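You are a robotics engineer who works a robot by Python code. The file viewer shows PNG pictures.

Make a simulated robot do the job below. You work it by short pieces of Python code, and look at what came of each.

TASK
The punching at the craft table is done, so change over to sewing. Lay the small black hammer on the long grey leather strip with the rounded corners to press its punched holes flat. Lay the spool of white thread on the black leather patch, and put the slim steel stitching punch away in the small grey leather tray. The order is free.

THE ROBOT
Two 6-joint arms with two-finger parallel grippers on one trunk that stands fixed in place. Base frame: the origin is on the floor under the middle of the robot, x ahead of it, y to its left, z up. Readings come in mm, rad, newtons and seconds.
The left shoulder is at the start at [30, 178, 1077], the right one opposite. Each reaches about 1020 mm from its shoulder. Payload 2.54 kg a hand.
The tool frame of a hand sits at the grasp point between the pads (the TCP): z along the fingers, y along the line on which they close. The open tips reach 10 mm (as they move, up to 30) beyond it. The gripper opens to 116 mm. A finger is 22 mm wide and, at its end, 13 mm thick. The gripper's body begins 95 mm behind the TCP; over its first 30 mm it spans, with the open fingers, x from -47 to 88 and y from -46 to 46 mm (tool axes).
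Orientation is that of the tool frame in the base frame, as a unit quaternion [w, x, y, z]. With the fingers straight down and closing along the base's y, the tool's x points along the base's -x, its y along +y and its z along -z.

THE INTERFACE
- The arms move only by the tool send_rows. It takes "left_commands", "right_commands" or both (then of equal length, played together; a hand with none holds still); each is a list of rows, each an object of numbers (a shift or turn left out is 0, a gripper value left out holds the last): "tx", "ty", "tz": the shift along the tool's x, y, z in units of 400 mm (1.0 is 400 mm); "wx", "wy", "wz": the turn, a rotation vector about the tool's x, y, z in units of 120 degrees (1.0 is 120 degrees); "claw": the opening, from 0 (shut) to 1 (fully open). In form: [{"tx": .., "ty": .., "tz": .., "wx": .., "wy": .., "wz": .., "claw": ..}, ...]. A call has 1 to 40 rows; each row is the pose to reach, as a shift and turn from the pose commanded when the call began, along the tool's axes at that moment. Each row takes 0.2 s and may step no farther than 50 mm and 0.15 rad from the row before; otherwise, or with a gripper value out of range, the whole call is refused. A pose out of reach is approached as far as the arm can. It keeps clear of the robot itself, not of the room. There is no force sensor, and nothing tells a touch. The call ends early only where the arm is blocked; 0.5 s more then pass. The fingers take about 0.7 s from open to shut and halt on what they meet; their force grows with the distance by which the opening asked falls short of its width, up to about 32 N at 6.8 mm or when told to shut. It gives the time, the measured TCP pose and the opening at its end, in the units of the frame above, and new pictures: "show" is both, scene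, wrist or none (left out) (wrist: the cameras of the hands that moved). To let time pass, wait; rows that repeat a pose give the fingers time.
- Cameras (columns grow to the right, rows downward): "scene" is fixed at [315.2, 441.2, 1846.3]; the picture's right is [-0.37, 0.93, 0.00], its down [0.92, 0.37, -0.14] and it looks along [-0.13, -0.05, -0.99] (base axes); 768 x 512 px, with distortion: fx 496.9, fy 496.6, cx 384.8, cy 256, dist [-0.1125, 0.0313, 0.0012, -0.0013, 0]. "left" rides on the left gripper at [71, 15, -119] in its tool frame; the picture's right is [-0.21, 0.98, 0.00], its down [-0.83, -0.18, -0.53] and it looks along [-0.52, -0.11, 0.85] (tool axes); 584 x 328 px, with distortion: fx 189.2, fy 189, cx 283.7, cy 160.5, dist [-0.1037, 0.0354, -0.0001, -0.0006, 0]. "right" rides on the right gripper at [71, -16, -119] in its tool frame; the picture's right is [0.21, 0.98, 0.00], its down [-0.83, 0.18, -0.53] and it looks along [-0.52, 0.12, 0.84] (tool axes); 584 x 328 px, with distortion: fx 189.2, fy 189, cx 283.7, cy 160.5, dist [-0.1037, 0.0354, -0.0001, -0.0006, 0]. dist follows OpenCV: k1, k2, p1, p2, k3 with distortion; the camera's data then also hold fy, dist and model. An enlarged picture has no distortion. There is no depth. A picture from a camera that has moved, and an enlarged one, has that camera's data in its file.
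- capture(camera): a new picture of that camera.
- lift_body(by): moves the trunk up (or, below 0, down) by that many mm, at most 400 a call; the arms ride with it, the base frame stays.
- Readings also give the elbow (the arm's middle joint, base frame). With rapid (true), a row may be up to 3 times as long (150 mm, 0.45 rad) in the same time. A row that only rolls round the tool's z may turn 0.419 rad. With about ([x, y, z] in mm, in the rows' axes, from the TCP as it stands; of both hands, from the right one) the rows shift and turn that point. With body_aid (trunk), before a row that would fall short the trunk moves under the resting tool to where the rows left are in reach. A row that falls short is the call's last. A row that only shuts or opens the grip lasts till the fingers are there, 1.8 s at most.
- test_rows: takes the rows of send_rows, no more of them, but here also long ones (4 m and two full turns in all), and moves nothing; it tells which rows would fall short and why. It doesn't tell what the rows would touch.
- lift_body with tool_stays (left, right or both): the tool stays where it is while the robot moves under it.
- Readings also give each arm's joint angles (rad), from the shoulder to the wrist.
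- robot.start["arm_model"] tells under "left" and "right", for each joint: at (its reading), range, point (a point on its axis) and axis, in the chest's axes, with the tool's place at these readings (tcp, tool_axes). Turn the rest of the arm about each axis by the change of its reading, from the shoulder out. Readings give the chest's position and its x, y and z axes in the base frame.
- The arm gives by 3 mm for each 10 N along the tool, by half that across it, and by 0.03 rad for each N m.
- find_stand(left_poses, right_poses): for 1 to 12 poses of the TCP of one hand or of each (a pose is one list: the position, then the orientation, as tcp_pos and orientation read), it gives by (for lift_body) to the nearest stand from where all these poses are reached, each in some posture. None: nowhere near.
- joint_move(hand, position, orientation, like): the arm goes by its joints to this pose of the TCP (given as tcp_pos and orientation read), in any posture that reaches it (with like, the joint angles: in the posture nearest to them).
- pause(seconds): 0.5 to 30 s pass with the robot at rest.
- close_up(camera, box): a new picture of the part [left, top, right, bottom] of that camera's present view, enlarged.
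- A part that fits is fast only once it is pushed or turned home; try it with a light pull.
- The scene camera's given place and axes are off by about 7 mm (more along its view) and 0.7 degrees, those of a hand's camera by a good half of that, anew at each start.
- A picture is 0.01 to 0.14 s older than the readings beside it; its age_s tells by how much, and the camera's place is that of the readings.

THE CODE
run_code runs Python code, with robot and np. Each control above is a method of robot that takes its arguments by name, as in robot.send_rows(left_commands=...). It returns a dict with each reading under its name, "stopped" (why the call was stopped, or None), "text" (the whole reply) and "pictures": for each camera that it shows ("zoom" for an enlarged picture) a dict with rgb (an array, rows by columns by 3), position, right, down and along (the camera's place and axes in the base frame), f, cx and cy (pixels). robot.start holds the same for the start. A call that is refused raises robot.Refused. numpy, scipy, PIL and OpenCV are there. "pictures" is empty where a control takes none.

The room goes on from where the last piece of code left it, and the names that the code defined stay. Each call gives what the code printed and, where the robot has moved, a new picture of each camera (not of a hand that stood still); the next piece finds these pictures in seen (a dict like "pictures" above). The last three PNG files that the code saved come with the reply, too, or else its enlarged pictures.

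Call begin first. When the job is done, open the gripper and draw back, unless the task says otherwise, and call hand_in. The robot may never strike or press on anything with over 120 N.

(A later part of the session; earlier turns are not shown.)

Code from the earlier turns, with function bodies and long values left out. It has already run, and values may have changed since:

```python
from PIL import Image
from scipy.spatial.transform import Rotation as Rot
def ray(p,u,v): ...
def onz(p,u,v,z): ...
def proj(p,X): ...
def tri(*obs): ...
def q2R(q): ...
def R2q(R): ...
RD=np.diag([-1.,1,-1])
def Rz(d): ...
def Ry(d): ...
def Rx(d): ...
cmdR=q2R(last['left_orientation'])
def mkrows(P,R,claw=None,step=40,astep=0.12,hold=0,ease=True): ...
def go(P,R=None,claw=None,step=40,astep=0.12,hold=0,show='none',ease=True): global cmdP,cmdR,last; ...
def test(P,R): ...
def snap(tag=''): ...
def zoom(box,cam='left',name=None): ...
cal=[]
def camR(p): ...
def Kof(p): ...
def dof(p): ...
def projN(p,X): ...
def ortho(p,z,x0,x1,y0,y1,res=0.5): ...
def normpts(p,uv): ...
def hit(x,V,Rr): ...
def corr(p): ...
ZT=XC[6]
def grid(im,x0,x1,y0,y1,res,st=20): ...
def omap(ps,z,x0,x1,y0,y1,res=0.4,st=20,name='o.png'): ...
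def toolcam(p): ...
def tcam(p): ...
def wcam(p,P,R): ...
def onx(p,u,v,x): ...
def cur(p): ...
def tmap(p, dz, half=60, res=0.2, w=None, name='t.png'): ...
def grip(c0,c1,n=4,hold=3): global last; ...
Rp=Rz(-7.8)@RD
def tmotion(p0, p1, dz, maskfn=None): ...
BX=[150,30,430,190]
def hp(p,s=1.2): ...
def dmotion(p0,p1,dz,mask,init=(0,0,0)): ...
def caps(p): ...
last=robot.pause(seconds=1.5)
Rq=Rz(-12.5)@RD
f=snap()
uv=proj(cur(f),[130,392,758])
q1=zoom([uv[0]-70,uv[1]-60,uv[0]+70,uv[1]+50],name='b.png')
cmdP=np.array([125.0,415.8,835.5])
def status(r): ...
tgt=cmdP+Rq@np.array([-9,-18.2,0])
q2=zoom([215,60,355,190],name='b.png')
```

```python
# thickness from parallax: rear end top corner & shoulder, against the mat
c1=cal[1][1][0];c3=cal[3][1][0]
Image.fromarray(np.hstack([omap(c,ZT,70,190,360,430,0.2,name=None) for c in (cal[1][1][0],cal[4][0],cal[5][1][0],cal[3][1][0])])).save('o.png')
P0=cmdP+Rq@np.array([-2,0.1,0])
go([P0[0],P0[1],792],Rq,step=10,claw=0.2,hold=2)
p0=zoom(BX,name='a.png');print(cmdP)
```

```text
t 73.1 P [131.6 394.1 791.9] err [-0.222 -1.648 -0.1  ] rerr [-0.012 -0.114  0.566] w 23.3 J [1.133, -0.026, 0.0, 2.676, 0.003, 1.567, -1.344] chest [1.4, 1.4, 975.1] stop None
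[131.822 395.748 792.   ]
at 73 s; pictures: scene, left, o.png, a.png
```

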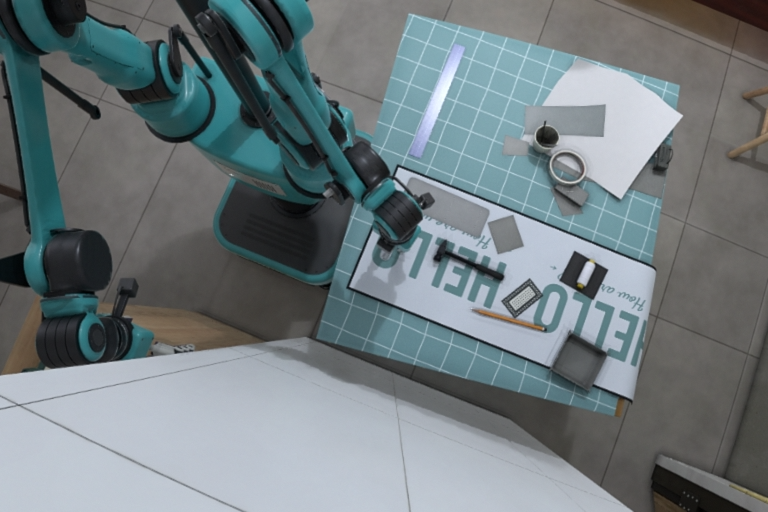

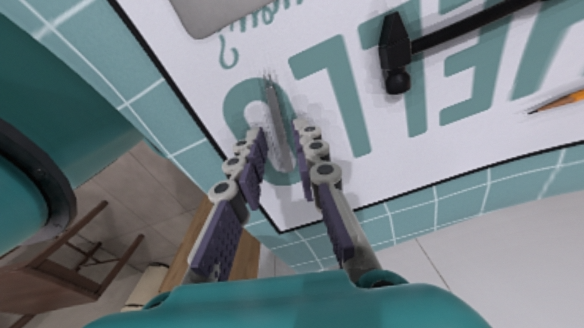

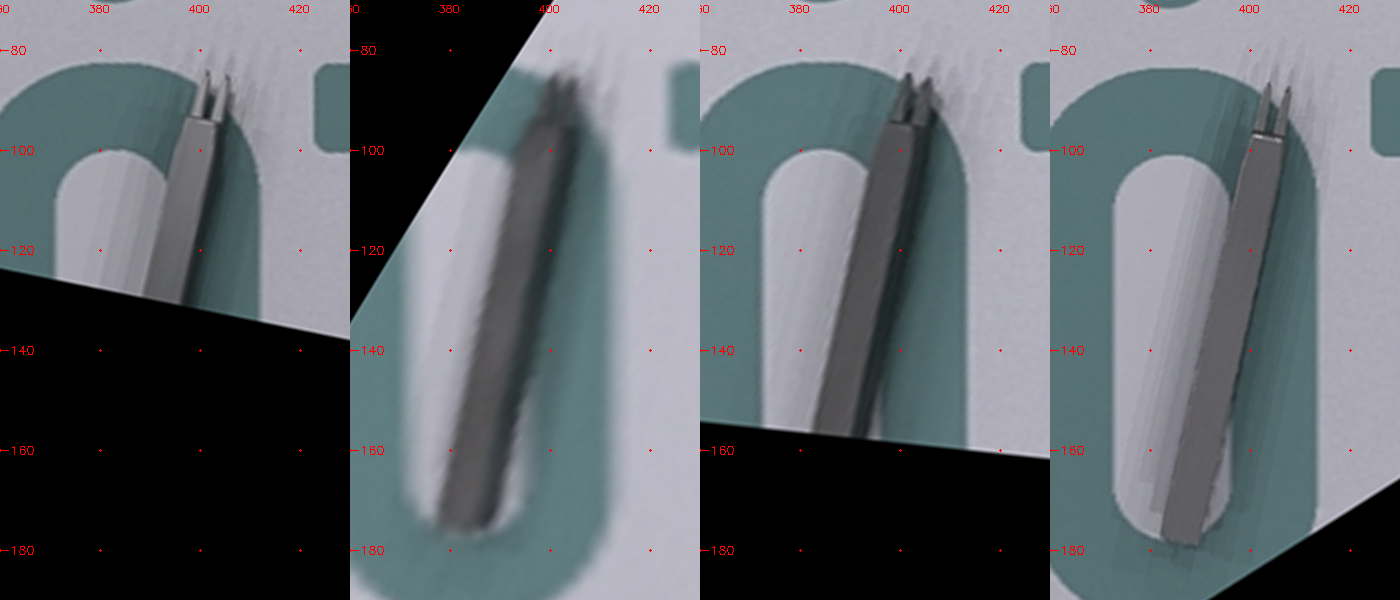

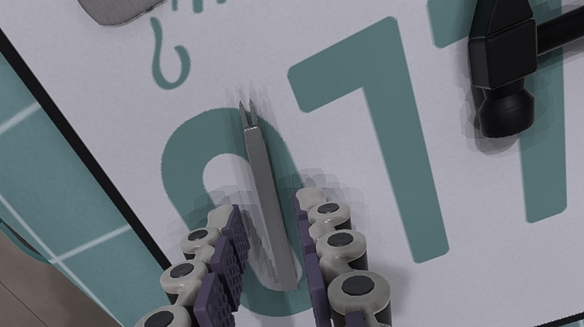

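```python
m2=np.zeros(p0['rgb'].shape[:2],bool);m2[15:180,100:228]=1;m2[15:180,280:455]=1;m2[150:-15,400:-15]=1
for z in [787,785,784,783,782,781,780]:
    go([P0[0],P0[1],z],Rq,hold=2)
    p=zoom(BX)
    dm=dmotion(p0,p,37.5,m2,(0,0,792-z));print(792-z,dm)
    if dm[0][2]<792-z-0.9: break
a=zoom([235,80,325,190],name='a.png')
```

```text
t 73.8 P [132.1 393.5 786. ] err [ 0.278 -2.248 -1.   ] rerr [-0.012 -0.114  0.566] w 23.3 J [1.134, 0.007, 0.0, 2.714, 0.003, 1.567, -1.346] chest [1.4, 1.5, 975.1] stop None
5 (array([0.235, 0.544, 5.243]), array([ 0.001, -0.007, -0.001]))
t 74.5 P [132.  393.5 784.4] err [ 0.178 -2.248 -0.6  ] rerr [-0.012 -0.114  0.566] w 23.3 J [1.133, 0.021, 0.0, 2.733, 0.002, 1.567, -1.342] chest [1.4, 1.4, 975.1] stop None
7 (array([-0.065, -0.293,  7.792]), array([-0.017,  0.013,  0.   ]))
t 75.2 P [131.9 393.9 783.9] err [ 0.078 -1.848 -0.1  ] rerr [-0.012 -0.114  0.566] w 23.3 J [1.134, 0.026, 0.0, 2.737, 0.003, 1.567, -1.344] chest [1.4, 1.4, 975.1] stop None
8 (array([0.155, 0.102, 8.363]), array([-0.002,  0.005, -0.003]))
t 75.9 P [131.6 395.7 780.9] err [-0.222 -0.048 -2.1  ] rerr [-0.012 -0.114  0.566] w 23.3 J [1.134, 0.035, 0.0, 2.747, 0.003, 1.569, -1.346] chest [1.4, 1.3, 975.1] stop None
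9 (array([0.332, 0.435, 9.605]), array([-0.028,  0.003, -0.007]))
t 76.6 P [131.7 395.5 780.8] err [-0.122 -0.248 -1.2  ] rerr [ 0.114 -0.012  0.566] w 23.3 J [1.133, 0.037, 0.0, 2.749, 0.002, 1.567, -1.342] chest [1.3, 1.3, 975.1] stop None
10 (array([0.263, 0.285, 9.757]), array([-0.093,  0.074, -0.01 ]))
t 77.4 P [131.7 395.5 780.7] err [-0.122 -0.248 -0.3  ] rerr [ 0.114 -0.012  0.566] w 23.3 J [1.131, 0.037, 0.0, 2.751, 0.0, 1.567, -1.342] chest [1.2, 1.1, 975.1] stop None
11 (array([0.25 , 0.194, 9.847]), array([-0.13 ,  0.105, -0.012]))
at 77 s; pictures: scene, left, a.png
```

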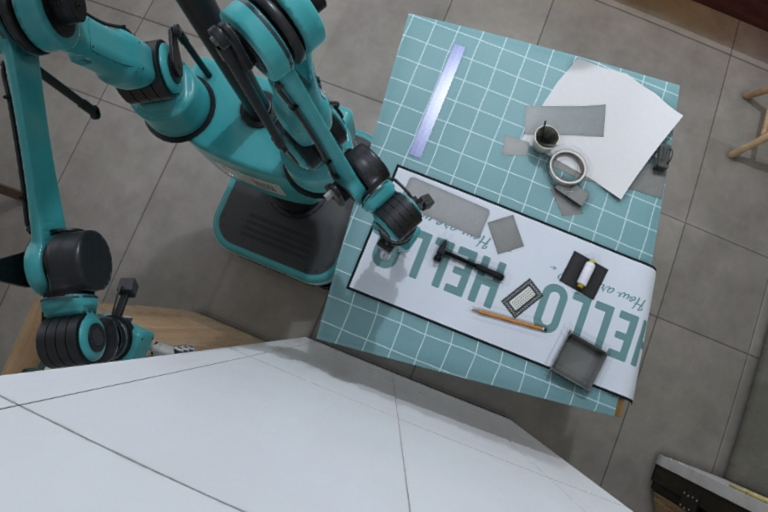

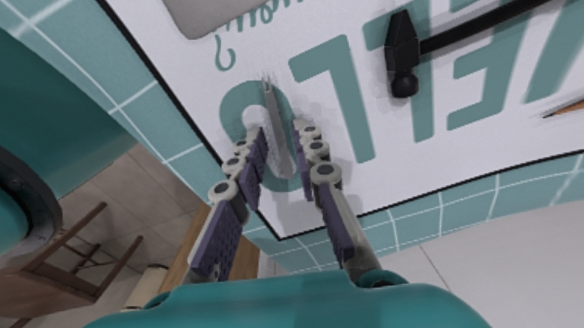

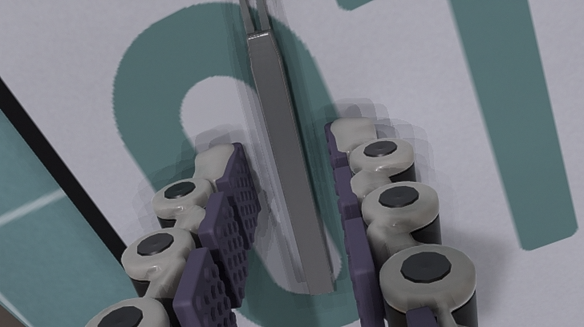

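```python
go([P0[0],P0[1],783.2],Rq,hold=2)
print(dmotion(p0,zoom(BX),37.5,m2,(0,0,9)))
grip(0.2,0.015,n=3,hold=2)
a=zoom([235,70,325,190])
go([P0[0],P0[1],800],Rq,step=6,hold=1)
b=zoom([235,70,325,190])
Image.fromarray(np.hstack([a['rgb'],b['rgb']])).save('a.png')
```

```text
t 78.1 P [131.6 395.7 780.8] err [-0.222 -0.048 -2.4  ] rerr [-0.012 -0.114  0.566] w 23.2 J [1.134, 0.035, 0.0, 2.747, 0.002, 1.569, -1.346] chest [1.4, 1.2, 975.0] stop None
(array([0.327, 0.442, 9.678]), array([-0.021,  0.019,  0.006]))
t 80.0 P [131.7 395.9 780.5] err [-0.122  0.152 -2.7  ] rerr [-0.228  0.025  0.452] w 8.1 J [1.133, 0.04, 0.0, 2.749, 0.002, 1.573, -1.344] chest [1.4, 1.5, 975.1] stop None
t 81.4 P [131.8 395.8 797.2] err [-0.022  0.052 -2.8  ] rerr [-0.228  0.025  0.452] w 8.1 J [1.134, -0.054, 0.0, 2.635, 0.002, 1.573, -1.344] chest [1.4, 1.4, 975.1] stop None
at 81 s; pictures: scene, left, a.png
```

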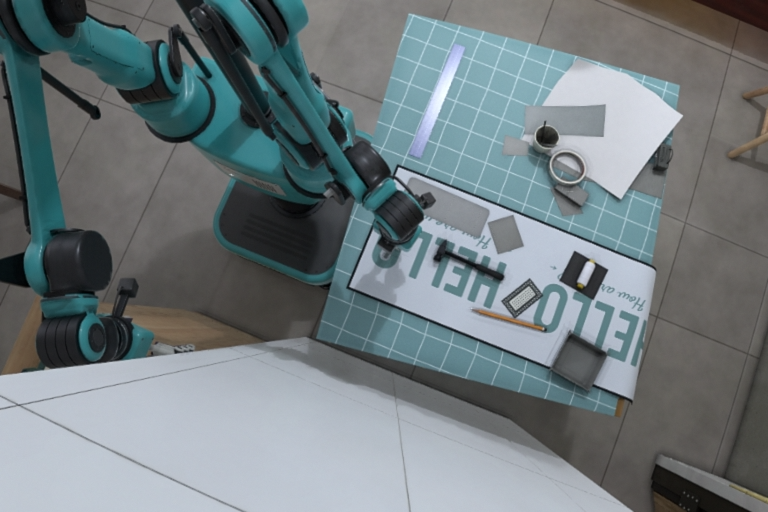

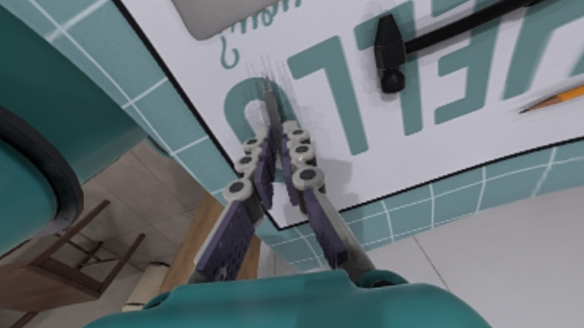

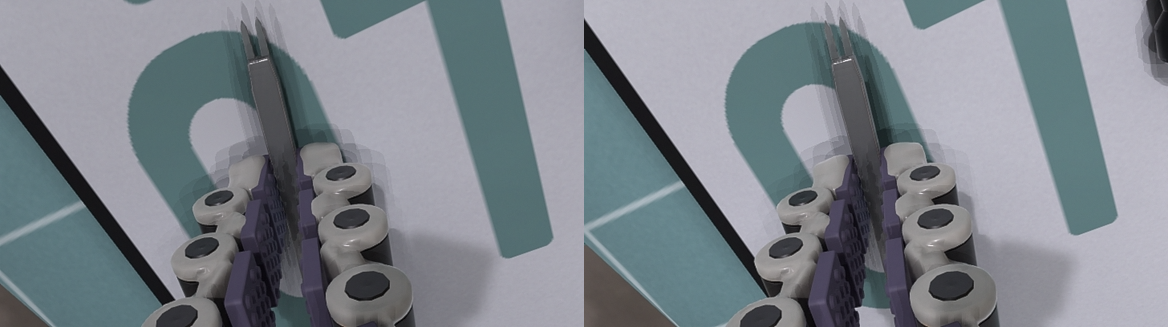

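```python
go([140,420,845],Rq,step=15)
go([180,630,850],Rz(-30)@RD,step=25)
Rt=Rz(-53)@RD
T0=np.array([228.8,867.8,0])+Rt@np.array([-2,0,0])
go([T0[0],T0[1],850],Rt,step=25)
go([T0[0],T0[1],820],Rt,step=15,hold=2)
t1=zoom([190,40,380,200],name='a.png')
Image.fromarray(np.hstack([tmap(t1,818.5-779,half=75,res=0.25,w=20,name=None),tmap(t1,25,half=75,res=0.25,w=8,name=None)])).save('t.png')
```

```text
t 82.9 P [139.6 419.5 844.3] err [-0.4 -0.5 -0.7] rerr [-0.228  0.025  0.326] w 8.1 J [1.145, -0.182, 0.0, 2.37, 0.002, 1.573, -1.356] chest [1.4, 1.3, 975.1] stop None
t 85.7 P [180.6 629.6 849.3] err [ 0.6 -0.4 -0.7] rerr [-0.14  -0.081  0.204] w 8.1 J [1.255, 0.361, 0.0, 2.274, 0.003, 1.569, -1.773] chest [1.9, 2.3, 975.3] stop None
t 88.7 P [229.7 865.4 847.2] err [-0.304 -0.803 -2.8  ] rerr [-0.154 -0.051  0.383] w 8.1 J [1.292, 0.983, 0.0, 1.806, 0.003, 1.571, -2.21] chest [2.4, 1.4, 974.5] stop None
t 90.0 P [228.4 865.2 817.5] err [-1.604 -1.003 -2.5  ] rerr [-0.154 -0.051  0.383] w 8.1 J [1.293, 1.018, 0.0, 1.868, 0.003, 1.571, -2.21] chest [2.4, 1.5, 974.5] stop None
at 90 s; pictures: scene, left, a.png, t.png
```

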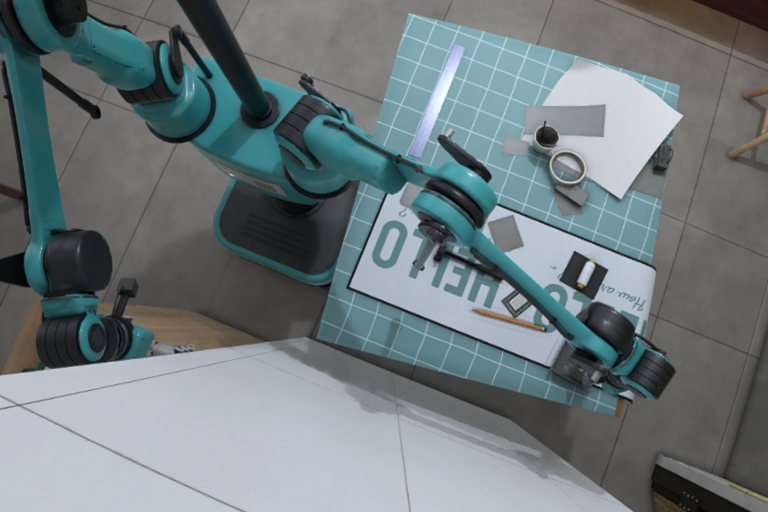

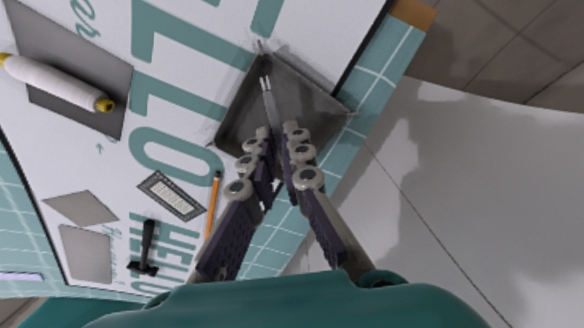

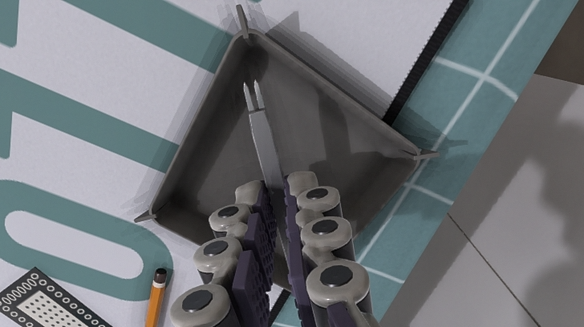

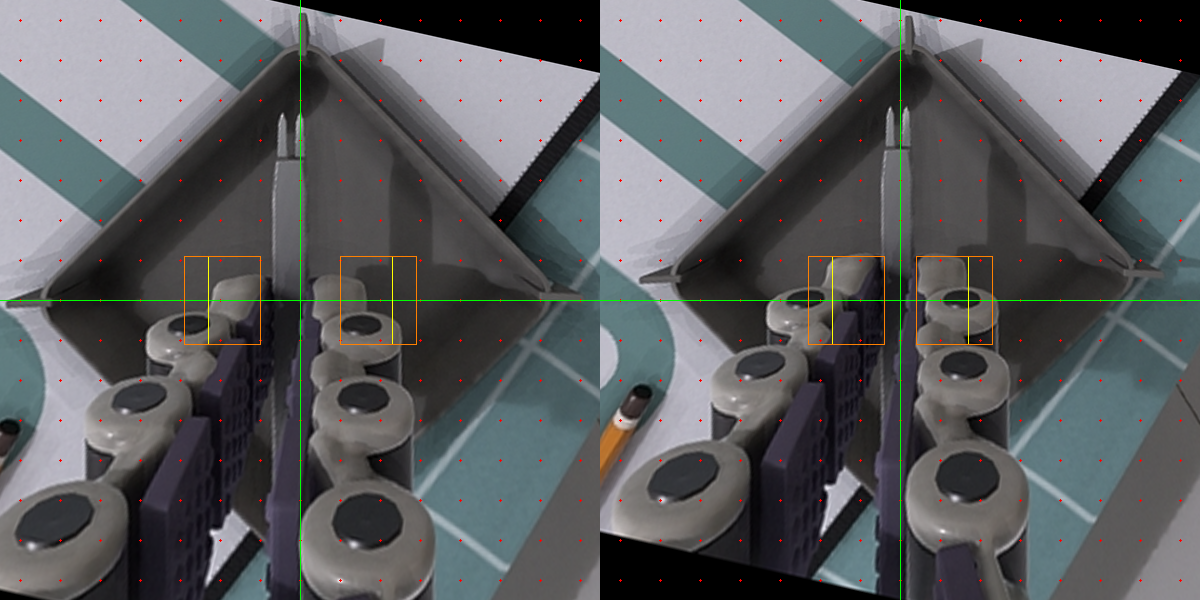

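```python
T1=T0+Rt@np.array([-1,-0.5,0])
go([T1[0],T1[1],795],Rt,step=8,hold=2)
p0=zoom(BX)
m3=np.zeros(p0['rgb'].shape[:2],bool);m3[15:200,15:120]=1;m3[15:110,15:170]=1;m3[15:80,350:440]=1;m3[15:50,300:440]=1
for z in [791,789.5,788.5,787.5,786.5,785.5,784.5]:
    go([T1[0],T1[1],z],Rt,hold=2)
    p=zoom(BX)
    dm=dmotion(p0,p,39,m3,(0,0,795-z));print(795-z,dm)
    if dm[0][2]<795-z-0.8: break
Image.fromarray(np.hstack([p0['rgb'],p['rgb']])).save('a.png')
```

```text
t 91.7 P [228.7 863.9 793. ] err [-1.506 -1.203 -2.   ] rerr [-0.154 -0.051  0.383] w 8.1 J [1.292, 1.04, 0.0, 1.927, 0.003, 1.571, -2.208] chest [2.4, 1.5, 974.5] stop None
t 92.4 P [229.8 865.1 789.7] err [-0.406 -0.003 -1.3  ] rerr [-0.154 -0.051  0.383] w 8.1 J [1.292, 1.045, 0.0, 1.932, 0.003, 1.571, -2.208] chest [2.4, 1.5, 974.5] stop None
4 (array([0.452, 0.243, 3.282]), array([ 0.028, -0.062, -0.012]))
t 93.1 P [227.9 865.1 788.4] err [-2.306 -0.003 -1.1  ] rerr [-0.154 -0.051  0.383] w 8.1 J [1.292, 1.049, 0.0, 1.932, 0.003, 1.571, -2.21] chest [2.4, 1.5, 974.5] stop None
5.5 (array([0.986, 0.268, 4.377]), array([-0.037, -0.027, -0.016]))
at 93 s; pictures: scene, left, a.png
```

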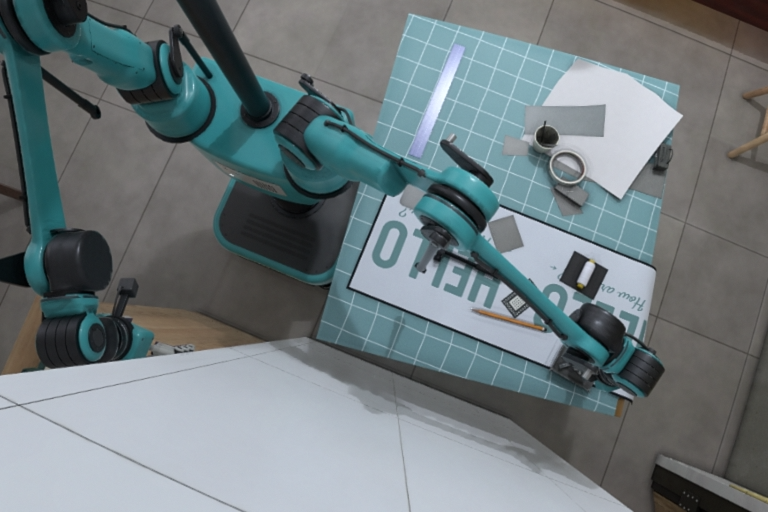

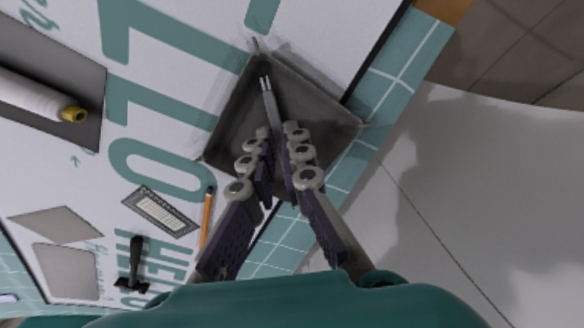

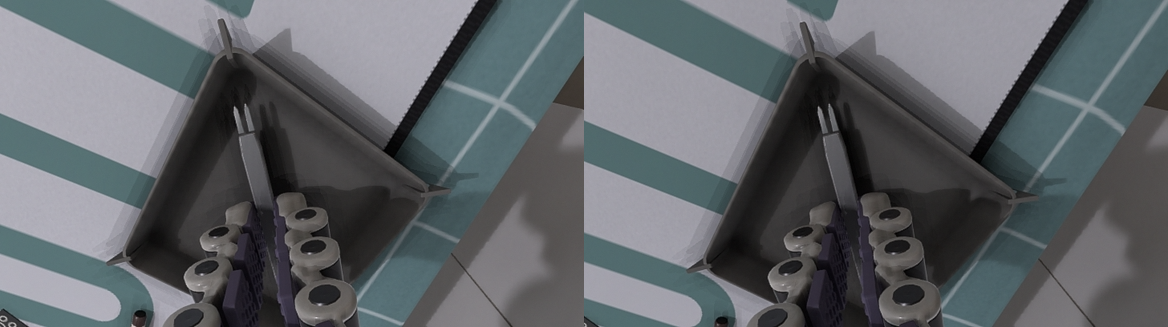

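```python
prev=4.377;tiny=0
for z in [788.5,787.5,786.5,785.5,784.5,783.5]:
    go([T1[0],T1[1],z],Rt,hold=2)
    p=zoom(BX)
    dm=dmotion(p0,p,39,m3,(0,0,prev+1));print(795-z,dm)
    prev=dm[0][2]
    if prev<795-z-1.7: break
Image.fromarray(np.hstack([p0['rgb'],p['rgb']])).save('a.png')
b=zoom([235,60,325,160],name='b.png')
```

```text
t 93.8 P [228.8 864.7 785. ] err [-1.406 -0.403 -3.5  ] rerr [-0.154 -0.051  0.383] w 8.1 J [1.292, 1.051, 0.0, 1.937, 0.003, 1.571, -2.208] chest [2.4, 1.5, 974.5] stop None
6.5 (array([0.466, 0.195, 6.625]), array([-0.055, -0.007, -0.004]))
t 95.0 P [229.1 864.5 785.8] err [-1.106 -0.603 -1.7  ] rerr [-0.154 -0.051  0.383] w 8.1 J [1.292, 1.052, 0.0, 1.939, 0.002, 1.571, -2.208] chest [2.4, 1.4, 974.5] stop None
7.5 (array([0.468, 0.255, 7.294]), array([-0.036,  0.024, -0.004]))
t 95.7 P [229.1 864.5 785.8] err [-1.106 -0.603 -0.7  ] rerr [-0.154 -0.051  0.383] w 8.1 J [1.292, 1.052, 0.0, 1.939, 0.003, 1.571, -2.208] chest [2.4, 1.4, 974.5] stop None
8.5 (array([0.454, 0.231, 7.245]), array([-0.062,  0.038, -0.009]))
t 96.7 P [228.9 864.7 785.6] err [-1.306 -0.403  0.1  ] rerr [-0.103  0.051  0.383] w 8.1 J [1.292, 1.054, 0.0, 1.939, 0.002, 1.569, -2.208] chest [2.2, 0.9, 974.5] stop None
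9.5 (array([0.851, 0.299, 7.459]), array([-0.035,  0.03 , -0.013]))
at 98 s; pictures: scene, a.png, b.png
```

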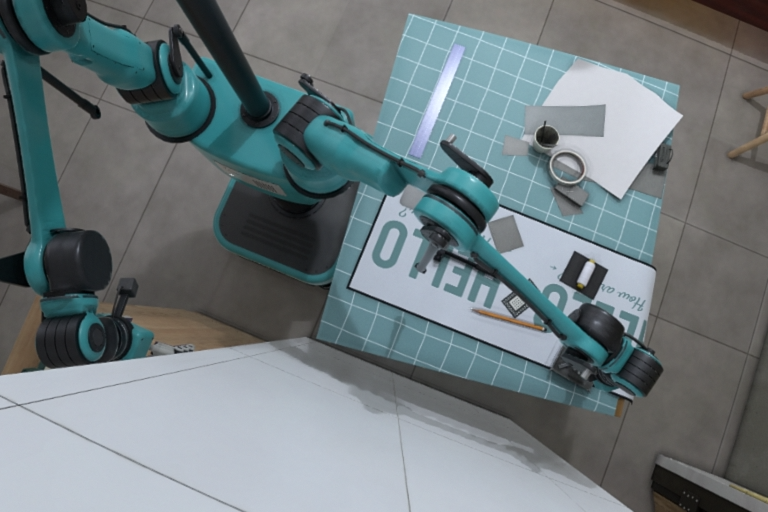

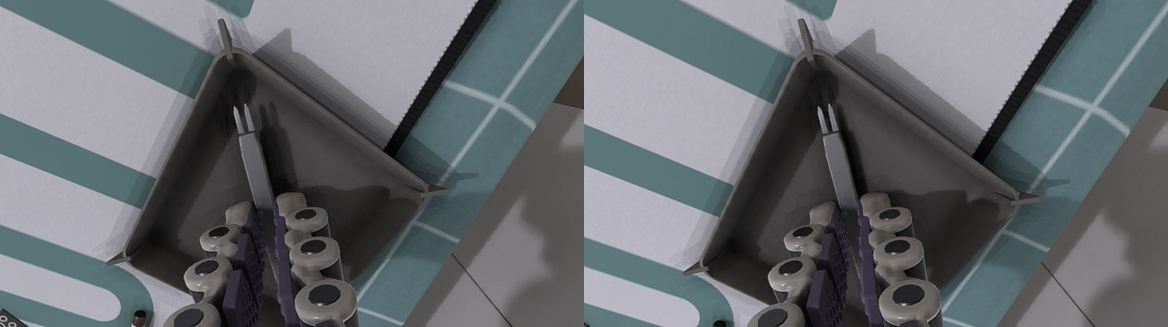

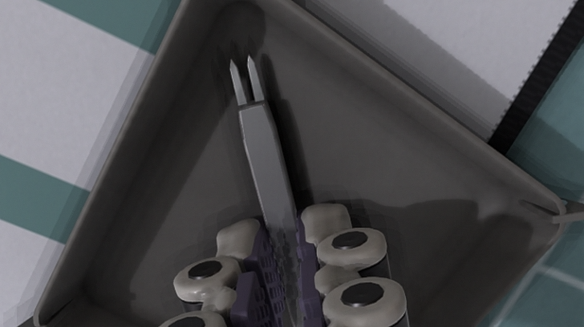

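```python
go([T1[0],T1[1],788.5],Rt,hold=1)
grip(0.015,0.18,n=3,hold=1)
a=zoom(BX)
go([T1[0],T1[1],825],Rt,step=8)
go([T1[0],T1[1],875],Rt,step=20,claw=0.6,hold=2)
b=zoom([210,50,350,170])
Image.fromarray(np.hstack([a['rgb'],b['rgb']])).save('a.png')
```

```text
t 98.7 P [228.3 863.5 787.2] err [-1.906 -1.603 -1.3  ] rerr [-0.154 -0.051  0.383] w 8.1 J [1.292, 1.051, 0.0, 1.936, 0.003, 1.571, -2.21] chest [2.4, 1.5, 974.4] stop None
t 99.9 P [228.6 863.3 787.4] err [-1.606 -1.803 -1.1  ] rerr [-0.256 -0.     0.383] w 20.4 J [1.29, 1.052, 0.0, 1.934, 0.002, 1.573, -2.208] chest [2.4, 1.5, 974.5] stop None
t 101.7 P [228.6 865.1 824.5] err [-1.606 -0.003 -0.5  ] rerr [-0.256 -0.     0.383] w 20.4 J [1.292, 1.009, 0.0, 1.857, 0.002, 1.573, -2.21] chest [2.3, 1.4, 974.5] stop None
t 103.5 P [229.7 865.1 873.9] err [-0.506 -0.003 -1.1  ] rerr [-0.205  0.359  0.383] w 69.3 J [1.288, 0.965, 0.0, 1.742, -0.003, 1.571, -2.204] chest [2.4, 1.4, 974.5] stop None
at 104 s; pictures: scene, left, a.png
```

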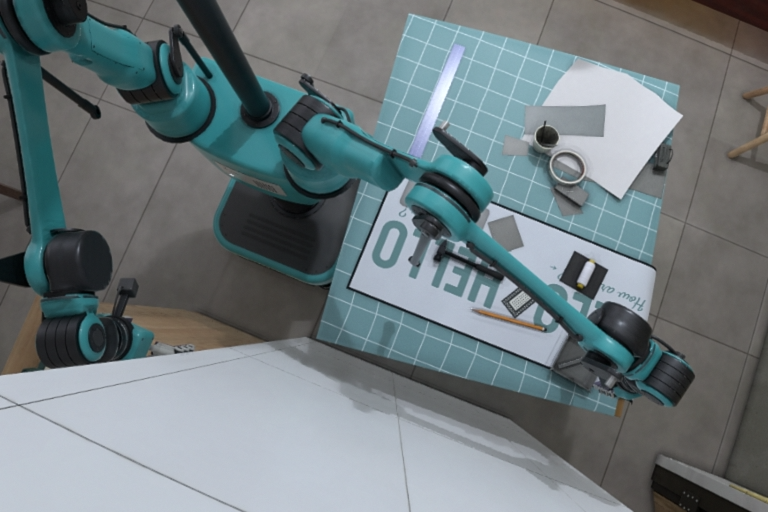

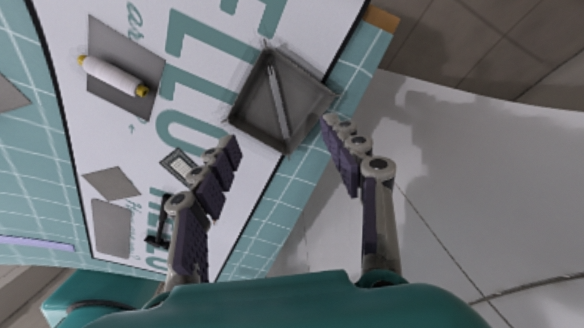

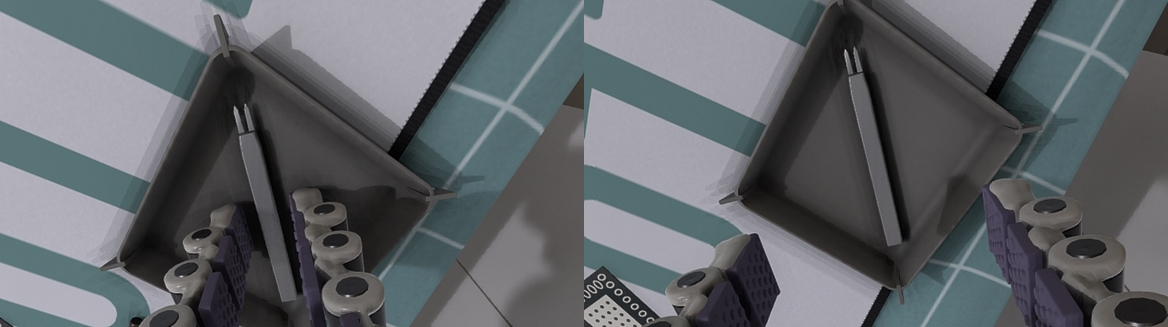

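```python
Rh=Rz(-92.0)@RD
test([150,650,870],Rz(-80)@RD)
go([150,660,870],Rz(-80)@RD,step=25)
test([111,540,850],Rh);test([111,540,785],Rh)
print(robot.find_stand(left_poses=[[12,502,786]+R2q(Rz(88.3)@RD),[12,502,850]+R2q(Rz(88.3)@RD)])['text'])
go([111,545,850],Rh,step=20,hold=2)
h1=zoom([170,10,400,210],name='a.png')
tmap(h1,848.5-762,half=120,res=0.3,w=30);
```

```text
every row is in reach
t 106.2 P [150.3 658.2 868.8] err [ 0.3 -1.8 -1.2] rerr [-0.074 -0.088  0.301] w 69.3 J [1.33, 0.368, 0.0, 2.192, 0.003, 1.571, -2.721] chest [2.7, 3.3, 975.9] stop None
every row is in reach
every row is in reach
by: 0.0
t 108.4 P [112.  544.7 849.1] err [ 1.  -0.3 -0.9] rerr [-0.327 -0.156  0.217] w 69.3 J [1.358, 0.124, 0.0, 2.36, 0.005, 1.571, -2.958] chest [2.6, 3.1, 975.9] stop None
at 108 s; pictures: scene, left, a.png, t.png
```

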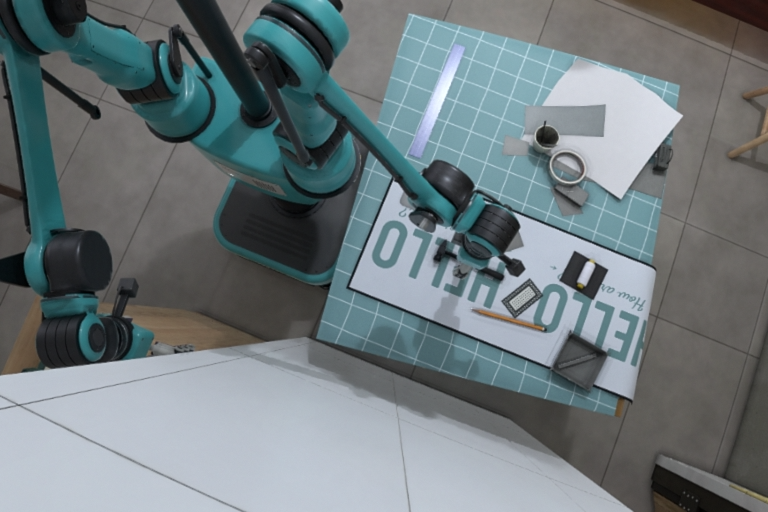

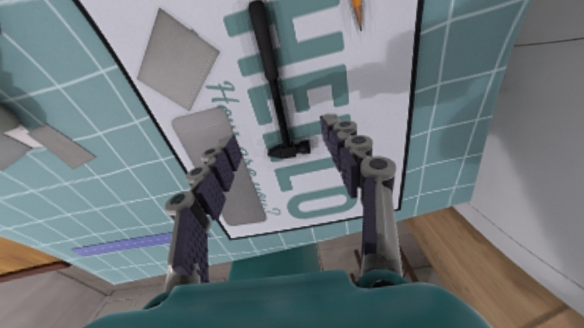

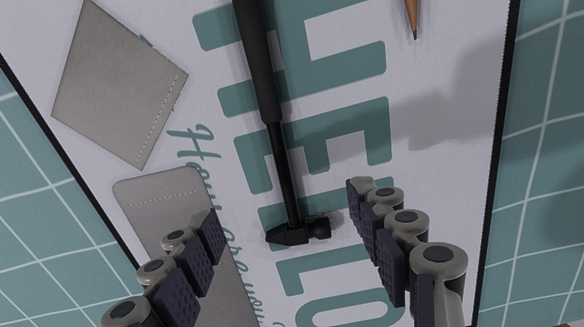

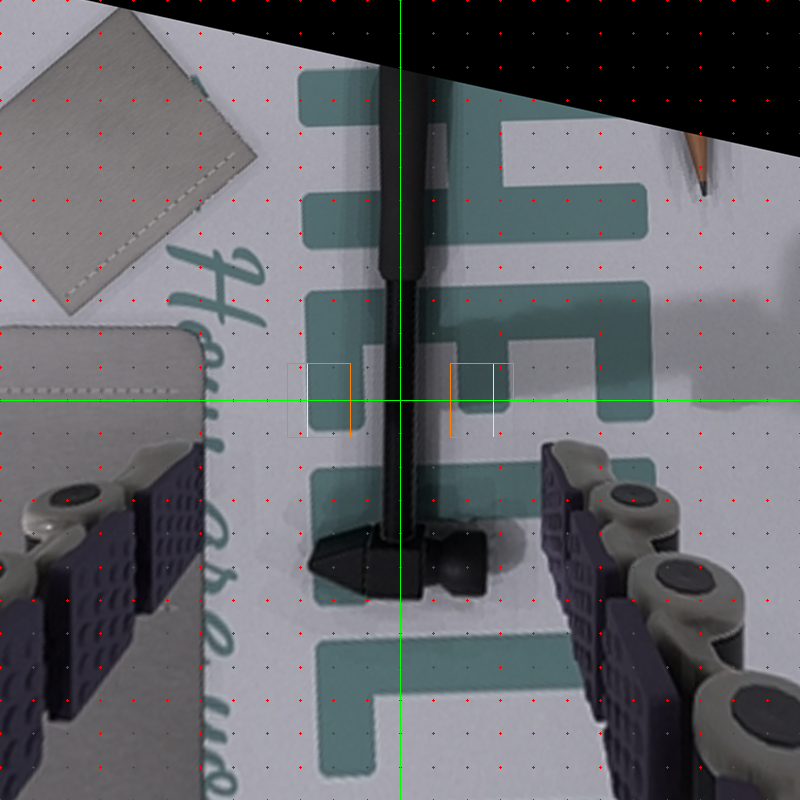

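```python
H0=np.array([111,540.])
go([*H0,810],Rh,step=15,claw=0.26)
go([*H0,785],Rh,step=8,hold=2)
a=zoom([200,40,370,215])
grip(0.26,0.0,n=4,hold=2)
b=zoom([200,40,370,215])
go([*H0,805],Rh,step=6,hold=2)
c=zoom([200,40,370,215])
Image.fromarray(np.vstack([np.hstack([a['rgb'],b['rgb']]),np.hstack([c['rgb'],c['rgb']*0])])).save('a.png')
```

```text
t 109.9 P [111.  539.9 809. ] err [ 0.  -0.1 -1. ] rerr [-0.327 -0.156  0.379] w 29.7 J [1.356, 0.225, 0.0, 2.52, 0.003, 1.573, -2.957] chest [2.6, 3.1, 975.9] stop None
t 111.6 P [111.  538.2 784.2] err [ 0.  -1.8 -0.8] rerr [-0.327 -0.156  0.379] w 29.7 J [1.356, 0.304, 0.0, 2.62, 0.003, 1.573, -2.957] chest [2.6, 3.1, 975.9] stop None
t 113.5 P [111.4 538.1 783.8] err [ 0.4 -1.9 -1.2] rerr [0.006 0.324 0.217] w 9.9 J [1.349, 0.304, 0.0, 2.623, -0.003, 1.569, -2.95] chest [2.6, 3.2, 975.9] stop None
t 115.2 P [110.5 537.4 803.2] err [-0.5 -2.6 -1.8] rerr [0.006 0.324 0.379] w 9.9 J [1.351, 0.237, 0.0, 2.543, -0.003, 1.571, -2.951] chest [2.6, 3.2, 975.8] stop None
at 115 s; pictures: scene, left, a.png
```

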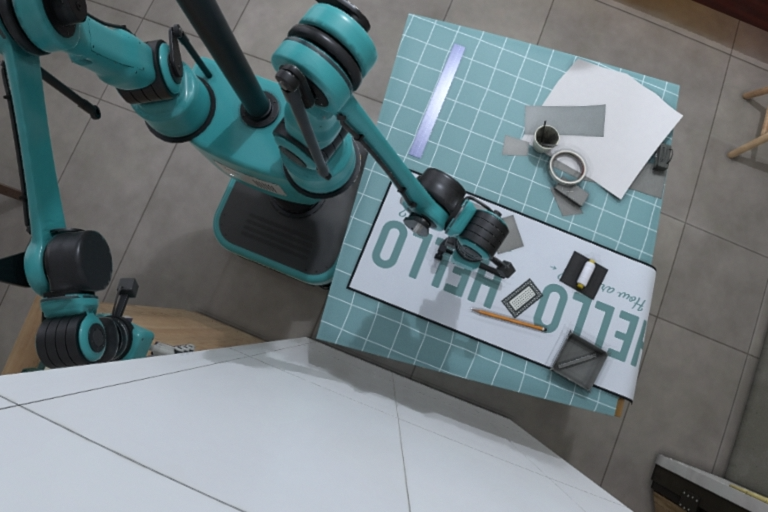

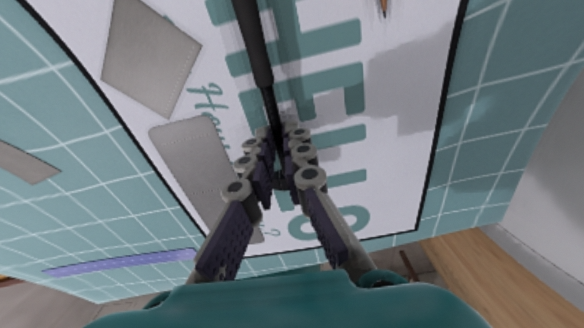

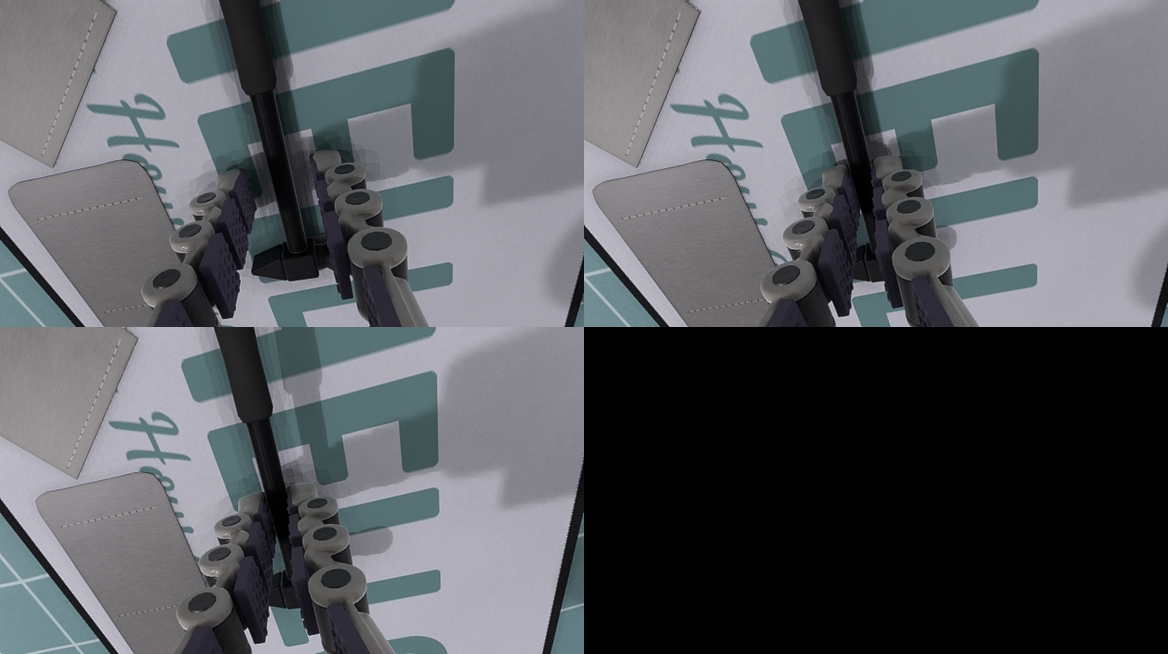

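```python
go([115,560,850],Rh,step=15)
go([110,560,850],Rz(-2)@RD,astep=0.1)
Rk=Rz(88.1)@RD
go([90,550,850],Rk,astep=0.1)
test([13,505,786],Rk)
go([13,505,845],Rk,step=15)
go([13,505,805],Rk,step=12,hold=2)
k1=zoom([130,0,450,230],name='a.png')
kf=snap()
Image.fromarray(np.hstack([tmap(kf,803.7-755.3,half=150,res=0.5,w=10,name=None),tmap(k1,803.7-755.3,half=90,res=0.3,w=10,name=None)])).save('t.png')
```

```text
t 116.8 P [114. 559. 849.] err [-1. -1. -1.] rerr [0.006 0.324 0.379] w 9.8 J [1.353, 0.161, 0.0, 2.351, -0.003, 1.571, -2.953] chest [2.6, 3.2, 975.9] stop None
t 120.9 P [111.2 559.1 848.9] err [ 1.2 -0.9 -1.1] rerr [-0.34   0.235  0.396] w 9.8 J [1.365, 0.161, 0.0, 2.351, 0.0, 1.574, -1.393] chest [2.6, 3.2, 975.9] stop None
t 124.9 P [ 89.5 548.6 848.3] err [-0.5 -1.4 -1.7] rerr [-0.239  0.247  0.279] w 9.8 J [1.412, 0.126, 0.0, 2.36, -0.002, 1.573, 0.131] chest [2.6, 3.1, 975.9] stop None
every row is in reach
t 127.0 P [ 13.2 503.8 843.2] err [ 0.2 -1.2 -1.8] rerr [-0.242  0.085  0.279] w 9.8 J [1.625, 0.01, 0.0, 2.398, -0.002, 1.573, -0.082] chest [2.4, 2.9, 975.8] stop None
t 128.6 P [ 13.4 502.7 803.7] err [ 0.4 -2.3 -1.3] rerr [-0.242  0.085  0.279] w 9.8 J [1.625, 0.143, 0.0, 2.578, -0.002, 1.573, -0.082] chest [2.4, 3.1, 975.9] stop None
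at 129 s; pictures: scene, left, a.png, t.png
```

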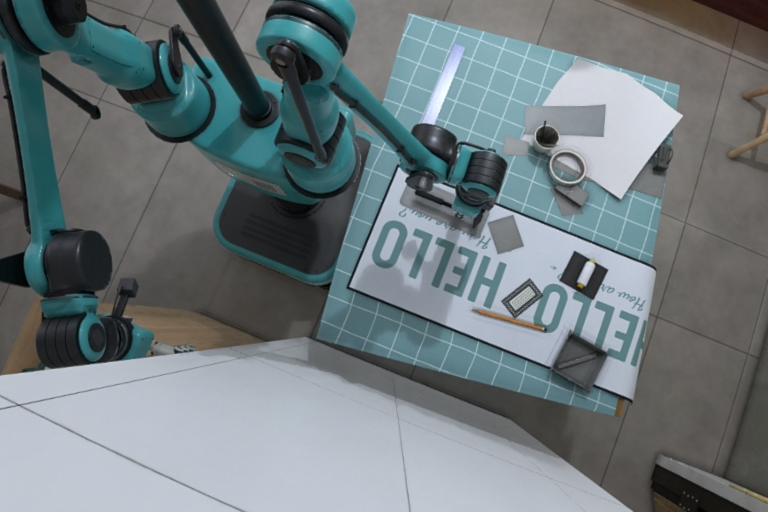

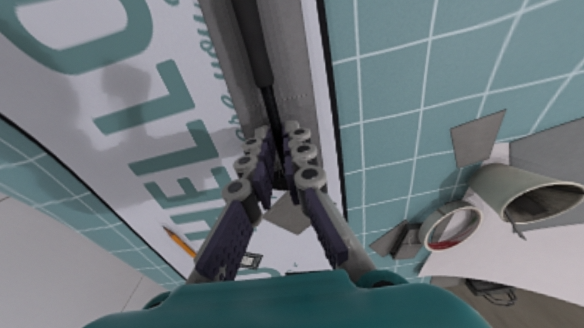

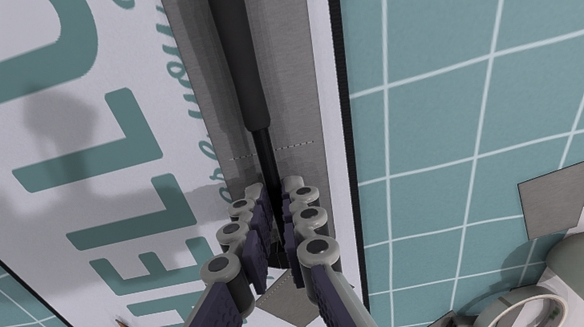

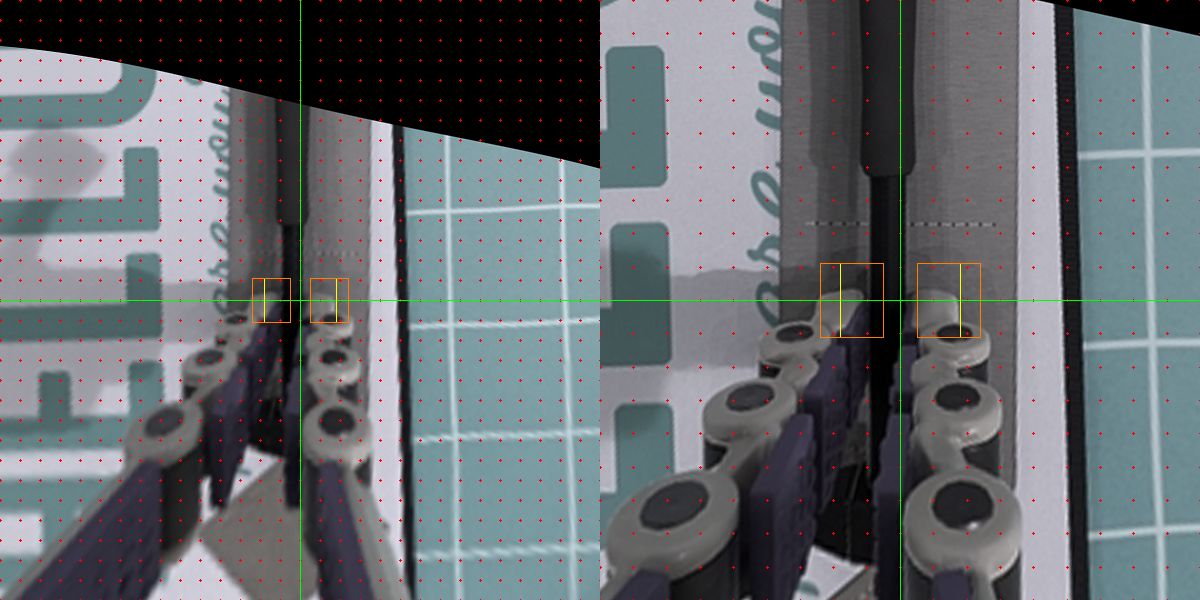

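```python
K0=np.array([13,506.])
go([*K0,793],Rk,step=6,hold=2)
p0=zoom(BX)
m4=np.zeros(p0['rgb'].shape[:2],bool);m4[15:-15,15:150]=1;m4[15:-15,400:-15]=1
for z in [789,788,787,786,785,784]:
    go([*K0,z],Rk,hold=2)
    p=zoom(BX)
    dm=dmotion(p0,p,38,m4,(0,0,793-z));print(793-z,dm)
    if dm[0][2]<793-z-1.0: break
Image.fromarray(np.hstack([p0['rgb'],p['rgb']])).save('a.png')
```

```text
t 130.1 P [ 14.1 503.9 793.4] err [ 1.1 -2.1  0.4] rerr [-0.242  0.085  0.279] w 9.8 J [1.623, 0.187, 0.0, 2.63, -0.002, 1.573, -0.08] chest [2.4, 3.0, 975.9] stop None
t 130.8 P [ 14.1 503.7 788.8] err [ 1.1 -2.3 -0.2] rerr [-0.242  0.085  0.279] w 9.8 J [1.623, 0.202, 0.0, 2.648, -0.002, 1.573, -0.08] chest [2.4, 3.1, 975.9] stop None
4 (array([-0.555,  0.14 ,  3.829]), array([-0.011, -0.001,  0.002]))
t 131.5 P [ 14.2 504.8 788.1] err [ 1.2 -1.2  0.1] rerr [-0.242  0.085  0.279] w 9.8 J [1.623, 0.206, 0.0, 2.653, -0.002, 1.573, -0.08] chest [2.4, 3.1, 975.9] stop None
5 (array([ 0.193, -0.166,  4.933]), array([-0.019, -0.004,  0.006]))
t 132.2 P [ 14.1 503.9 786.6] err [ 1.1 -2.1 -0.4] rerr [-0.242  0.085  0.279] w 9.8 J [1.623, 0.209, 0.0, 2.658, -0.002, 1.573, -0.08] chest [2.4, 3.1, 975.9] stop None
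6 (array([-0.203, -0.023,  5.876]), array([-0.018, -0.004,  0.003]))
t 133.0 P [ 12.8 504.3 785.6] err [-0.2 -1.7 -0.4] rerr [-0.242  0.085  0.279] w 9.8 J [1.623, 0.216, 0.0, 2.665, -0.002, 1.573, -0.08] chest [2.4, 3.1, 975.8] stop None
7 (array([-0.184, -0.128,  7.465]), array([-0.026, -0.004,  0.012]))
t 133.6 P [ 13.8 503.9 783.9] err [ 0.8 -2.1 -1.1] rerr [-0.08   0.082  0.279] w 9.8 J [1.625, 0.218, 0.0, 2.67, 0.0, 1.571, -0.082] chest [2.4, 3.0, 975.9] stop None
8 (array([0.512, 0.573, 8.192]), array([-0.002, -0.082,  0.012]))
t 134.3 P [ 13.5 504.2 783.8] err [ 0.5 -1.8 -0.2] rerr [-0.08   0.082  0.279] w 9.8 J [1.625, 0.22, 0.0, 2.67, -0.002, 1.571, -0.082] chest [2.4, 2.9, 975.9] stop None
9 (array([0.254, 0.832, 8.334]), array([-0.014, -0.095, -0.001]))
at 134 s; pictures: scene, left, a.png
```

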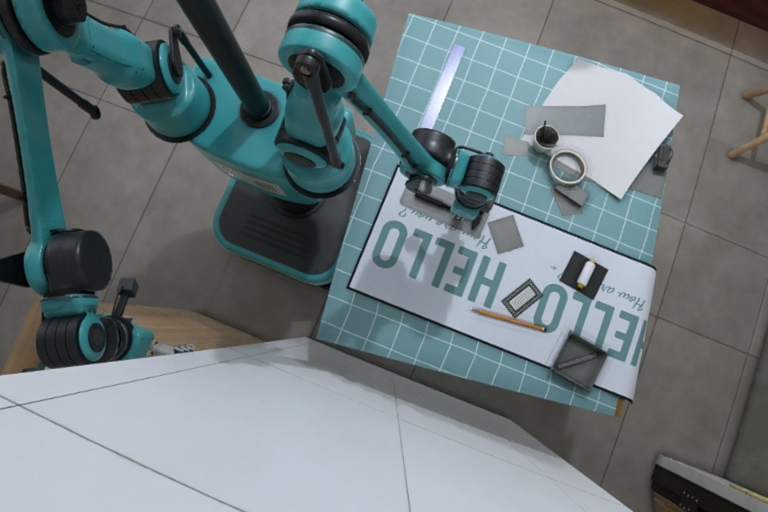

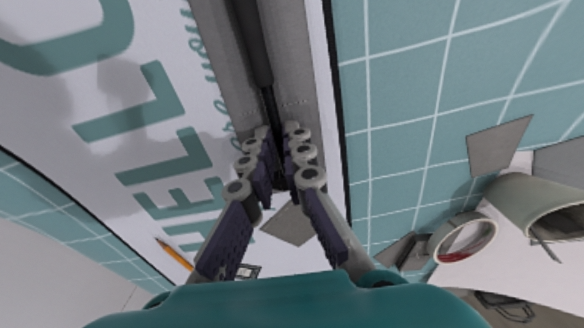

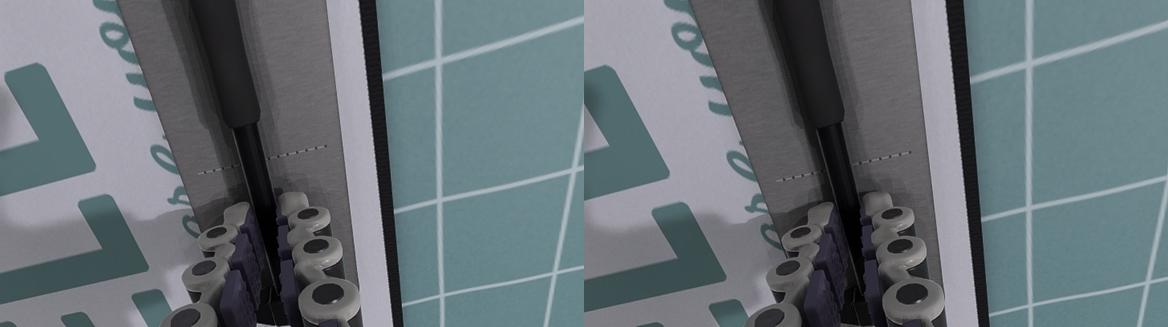

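```python
go([*K0,785.6],Rk,hold=1)
grip(0.0,0.27,n=5,hold=1)
a=zoom([200,40,370,215])
go([*K0,825],Rk,step=8)
go([K0[0]+10,K0[1]+15,900],Rk,step=20,claw=1,hold=2)
b=zoom([190,10,380,190])
Image.fromarray(np.hstack([a['rgb'],b['rgb']])).save('a.png')
```

```text
t 134.9 P [ 14.4 504.6 785.9] err [ 1.4 -1.4  0.3] rerr [-0.242  0.085  0.279] w 9.8 J [1.627, 0.216, 0.0, 2.665, -0.002, 1.573, -0.084] chest [2.4, 3.1, 975.8] stop None
t 136.2 P [ 14.5 505.1 786. ] err [ 1.5 -0.9  0.4] rerr [-0.404  0.088  0.117] w 31.6 J [1.625, 0.218, 0.0, 2.663, -0.002, 1.576, -0.082] chest [2.4, 3.1, 975.9] stop None
t 138.1 P [ 12.  504.7 822.9] err [-1.  -1.3 -2.1] rerr [-0.404  0.088  0.117] w 31.6 J [1.623, 0.079, 0.0, 2.487, -0.003, 1.576, -0.08] chest [2.4, 2.9, 975.9] stop None
t 139.7 P [ 23.6 519.4 898.6] err [ 0.6 -1.6 -1.4] rerr [-0.08   0.082  0.279] w 115.6 J [1.59, -0.084, 0.0, 2.169, -0.003, 1.573, -0.047] chest [2.4, 2.8, 975.9] stop None
at 140 s; pictures: scene, left, a.png
```

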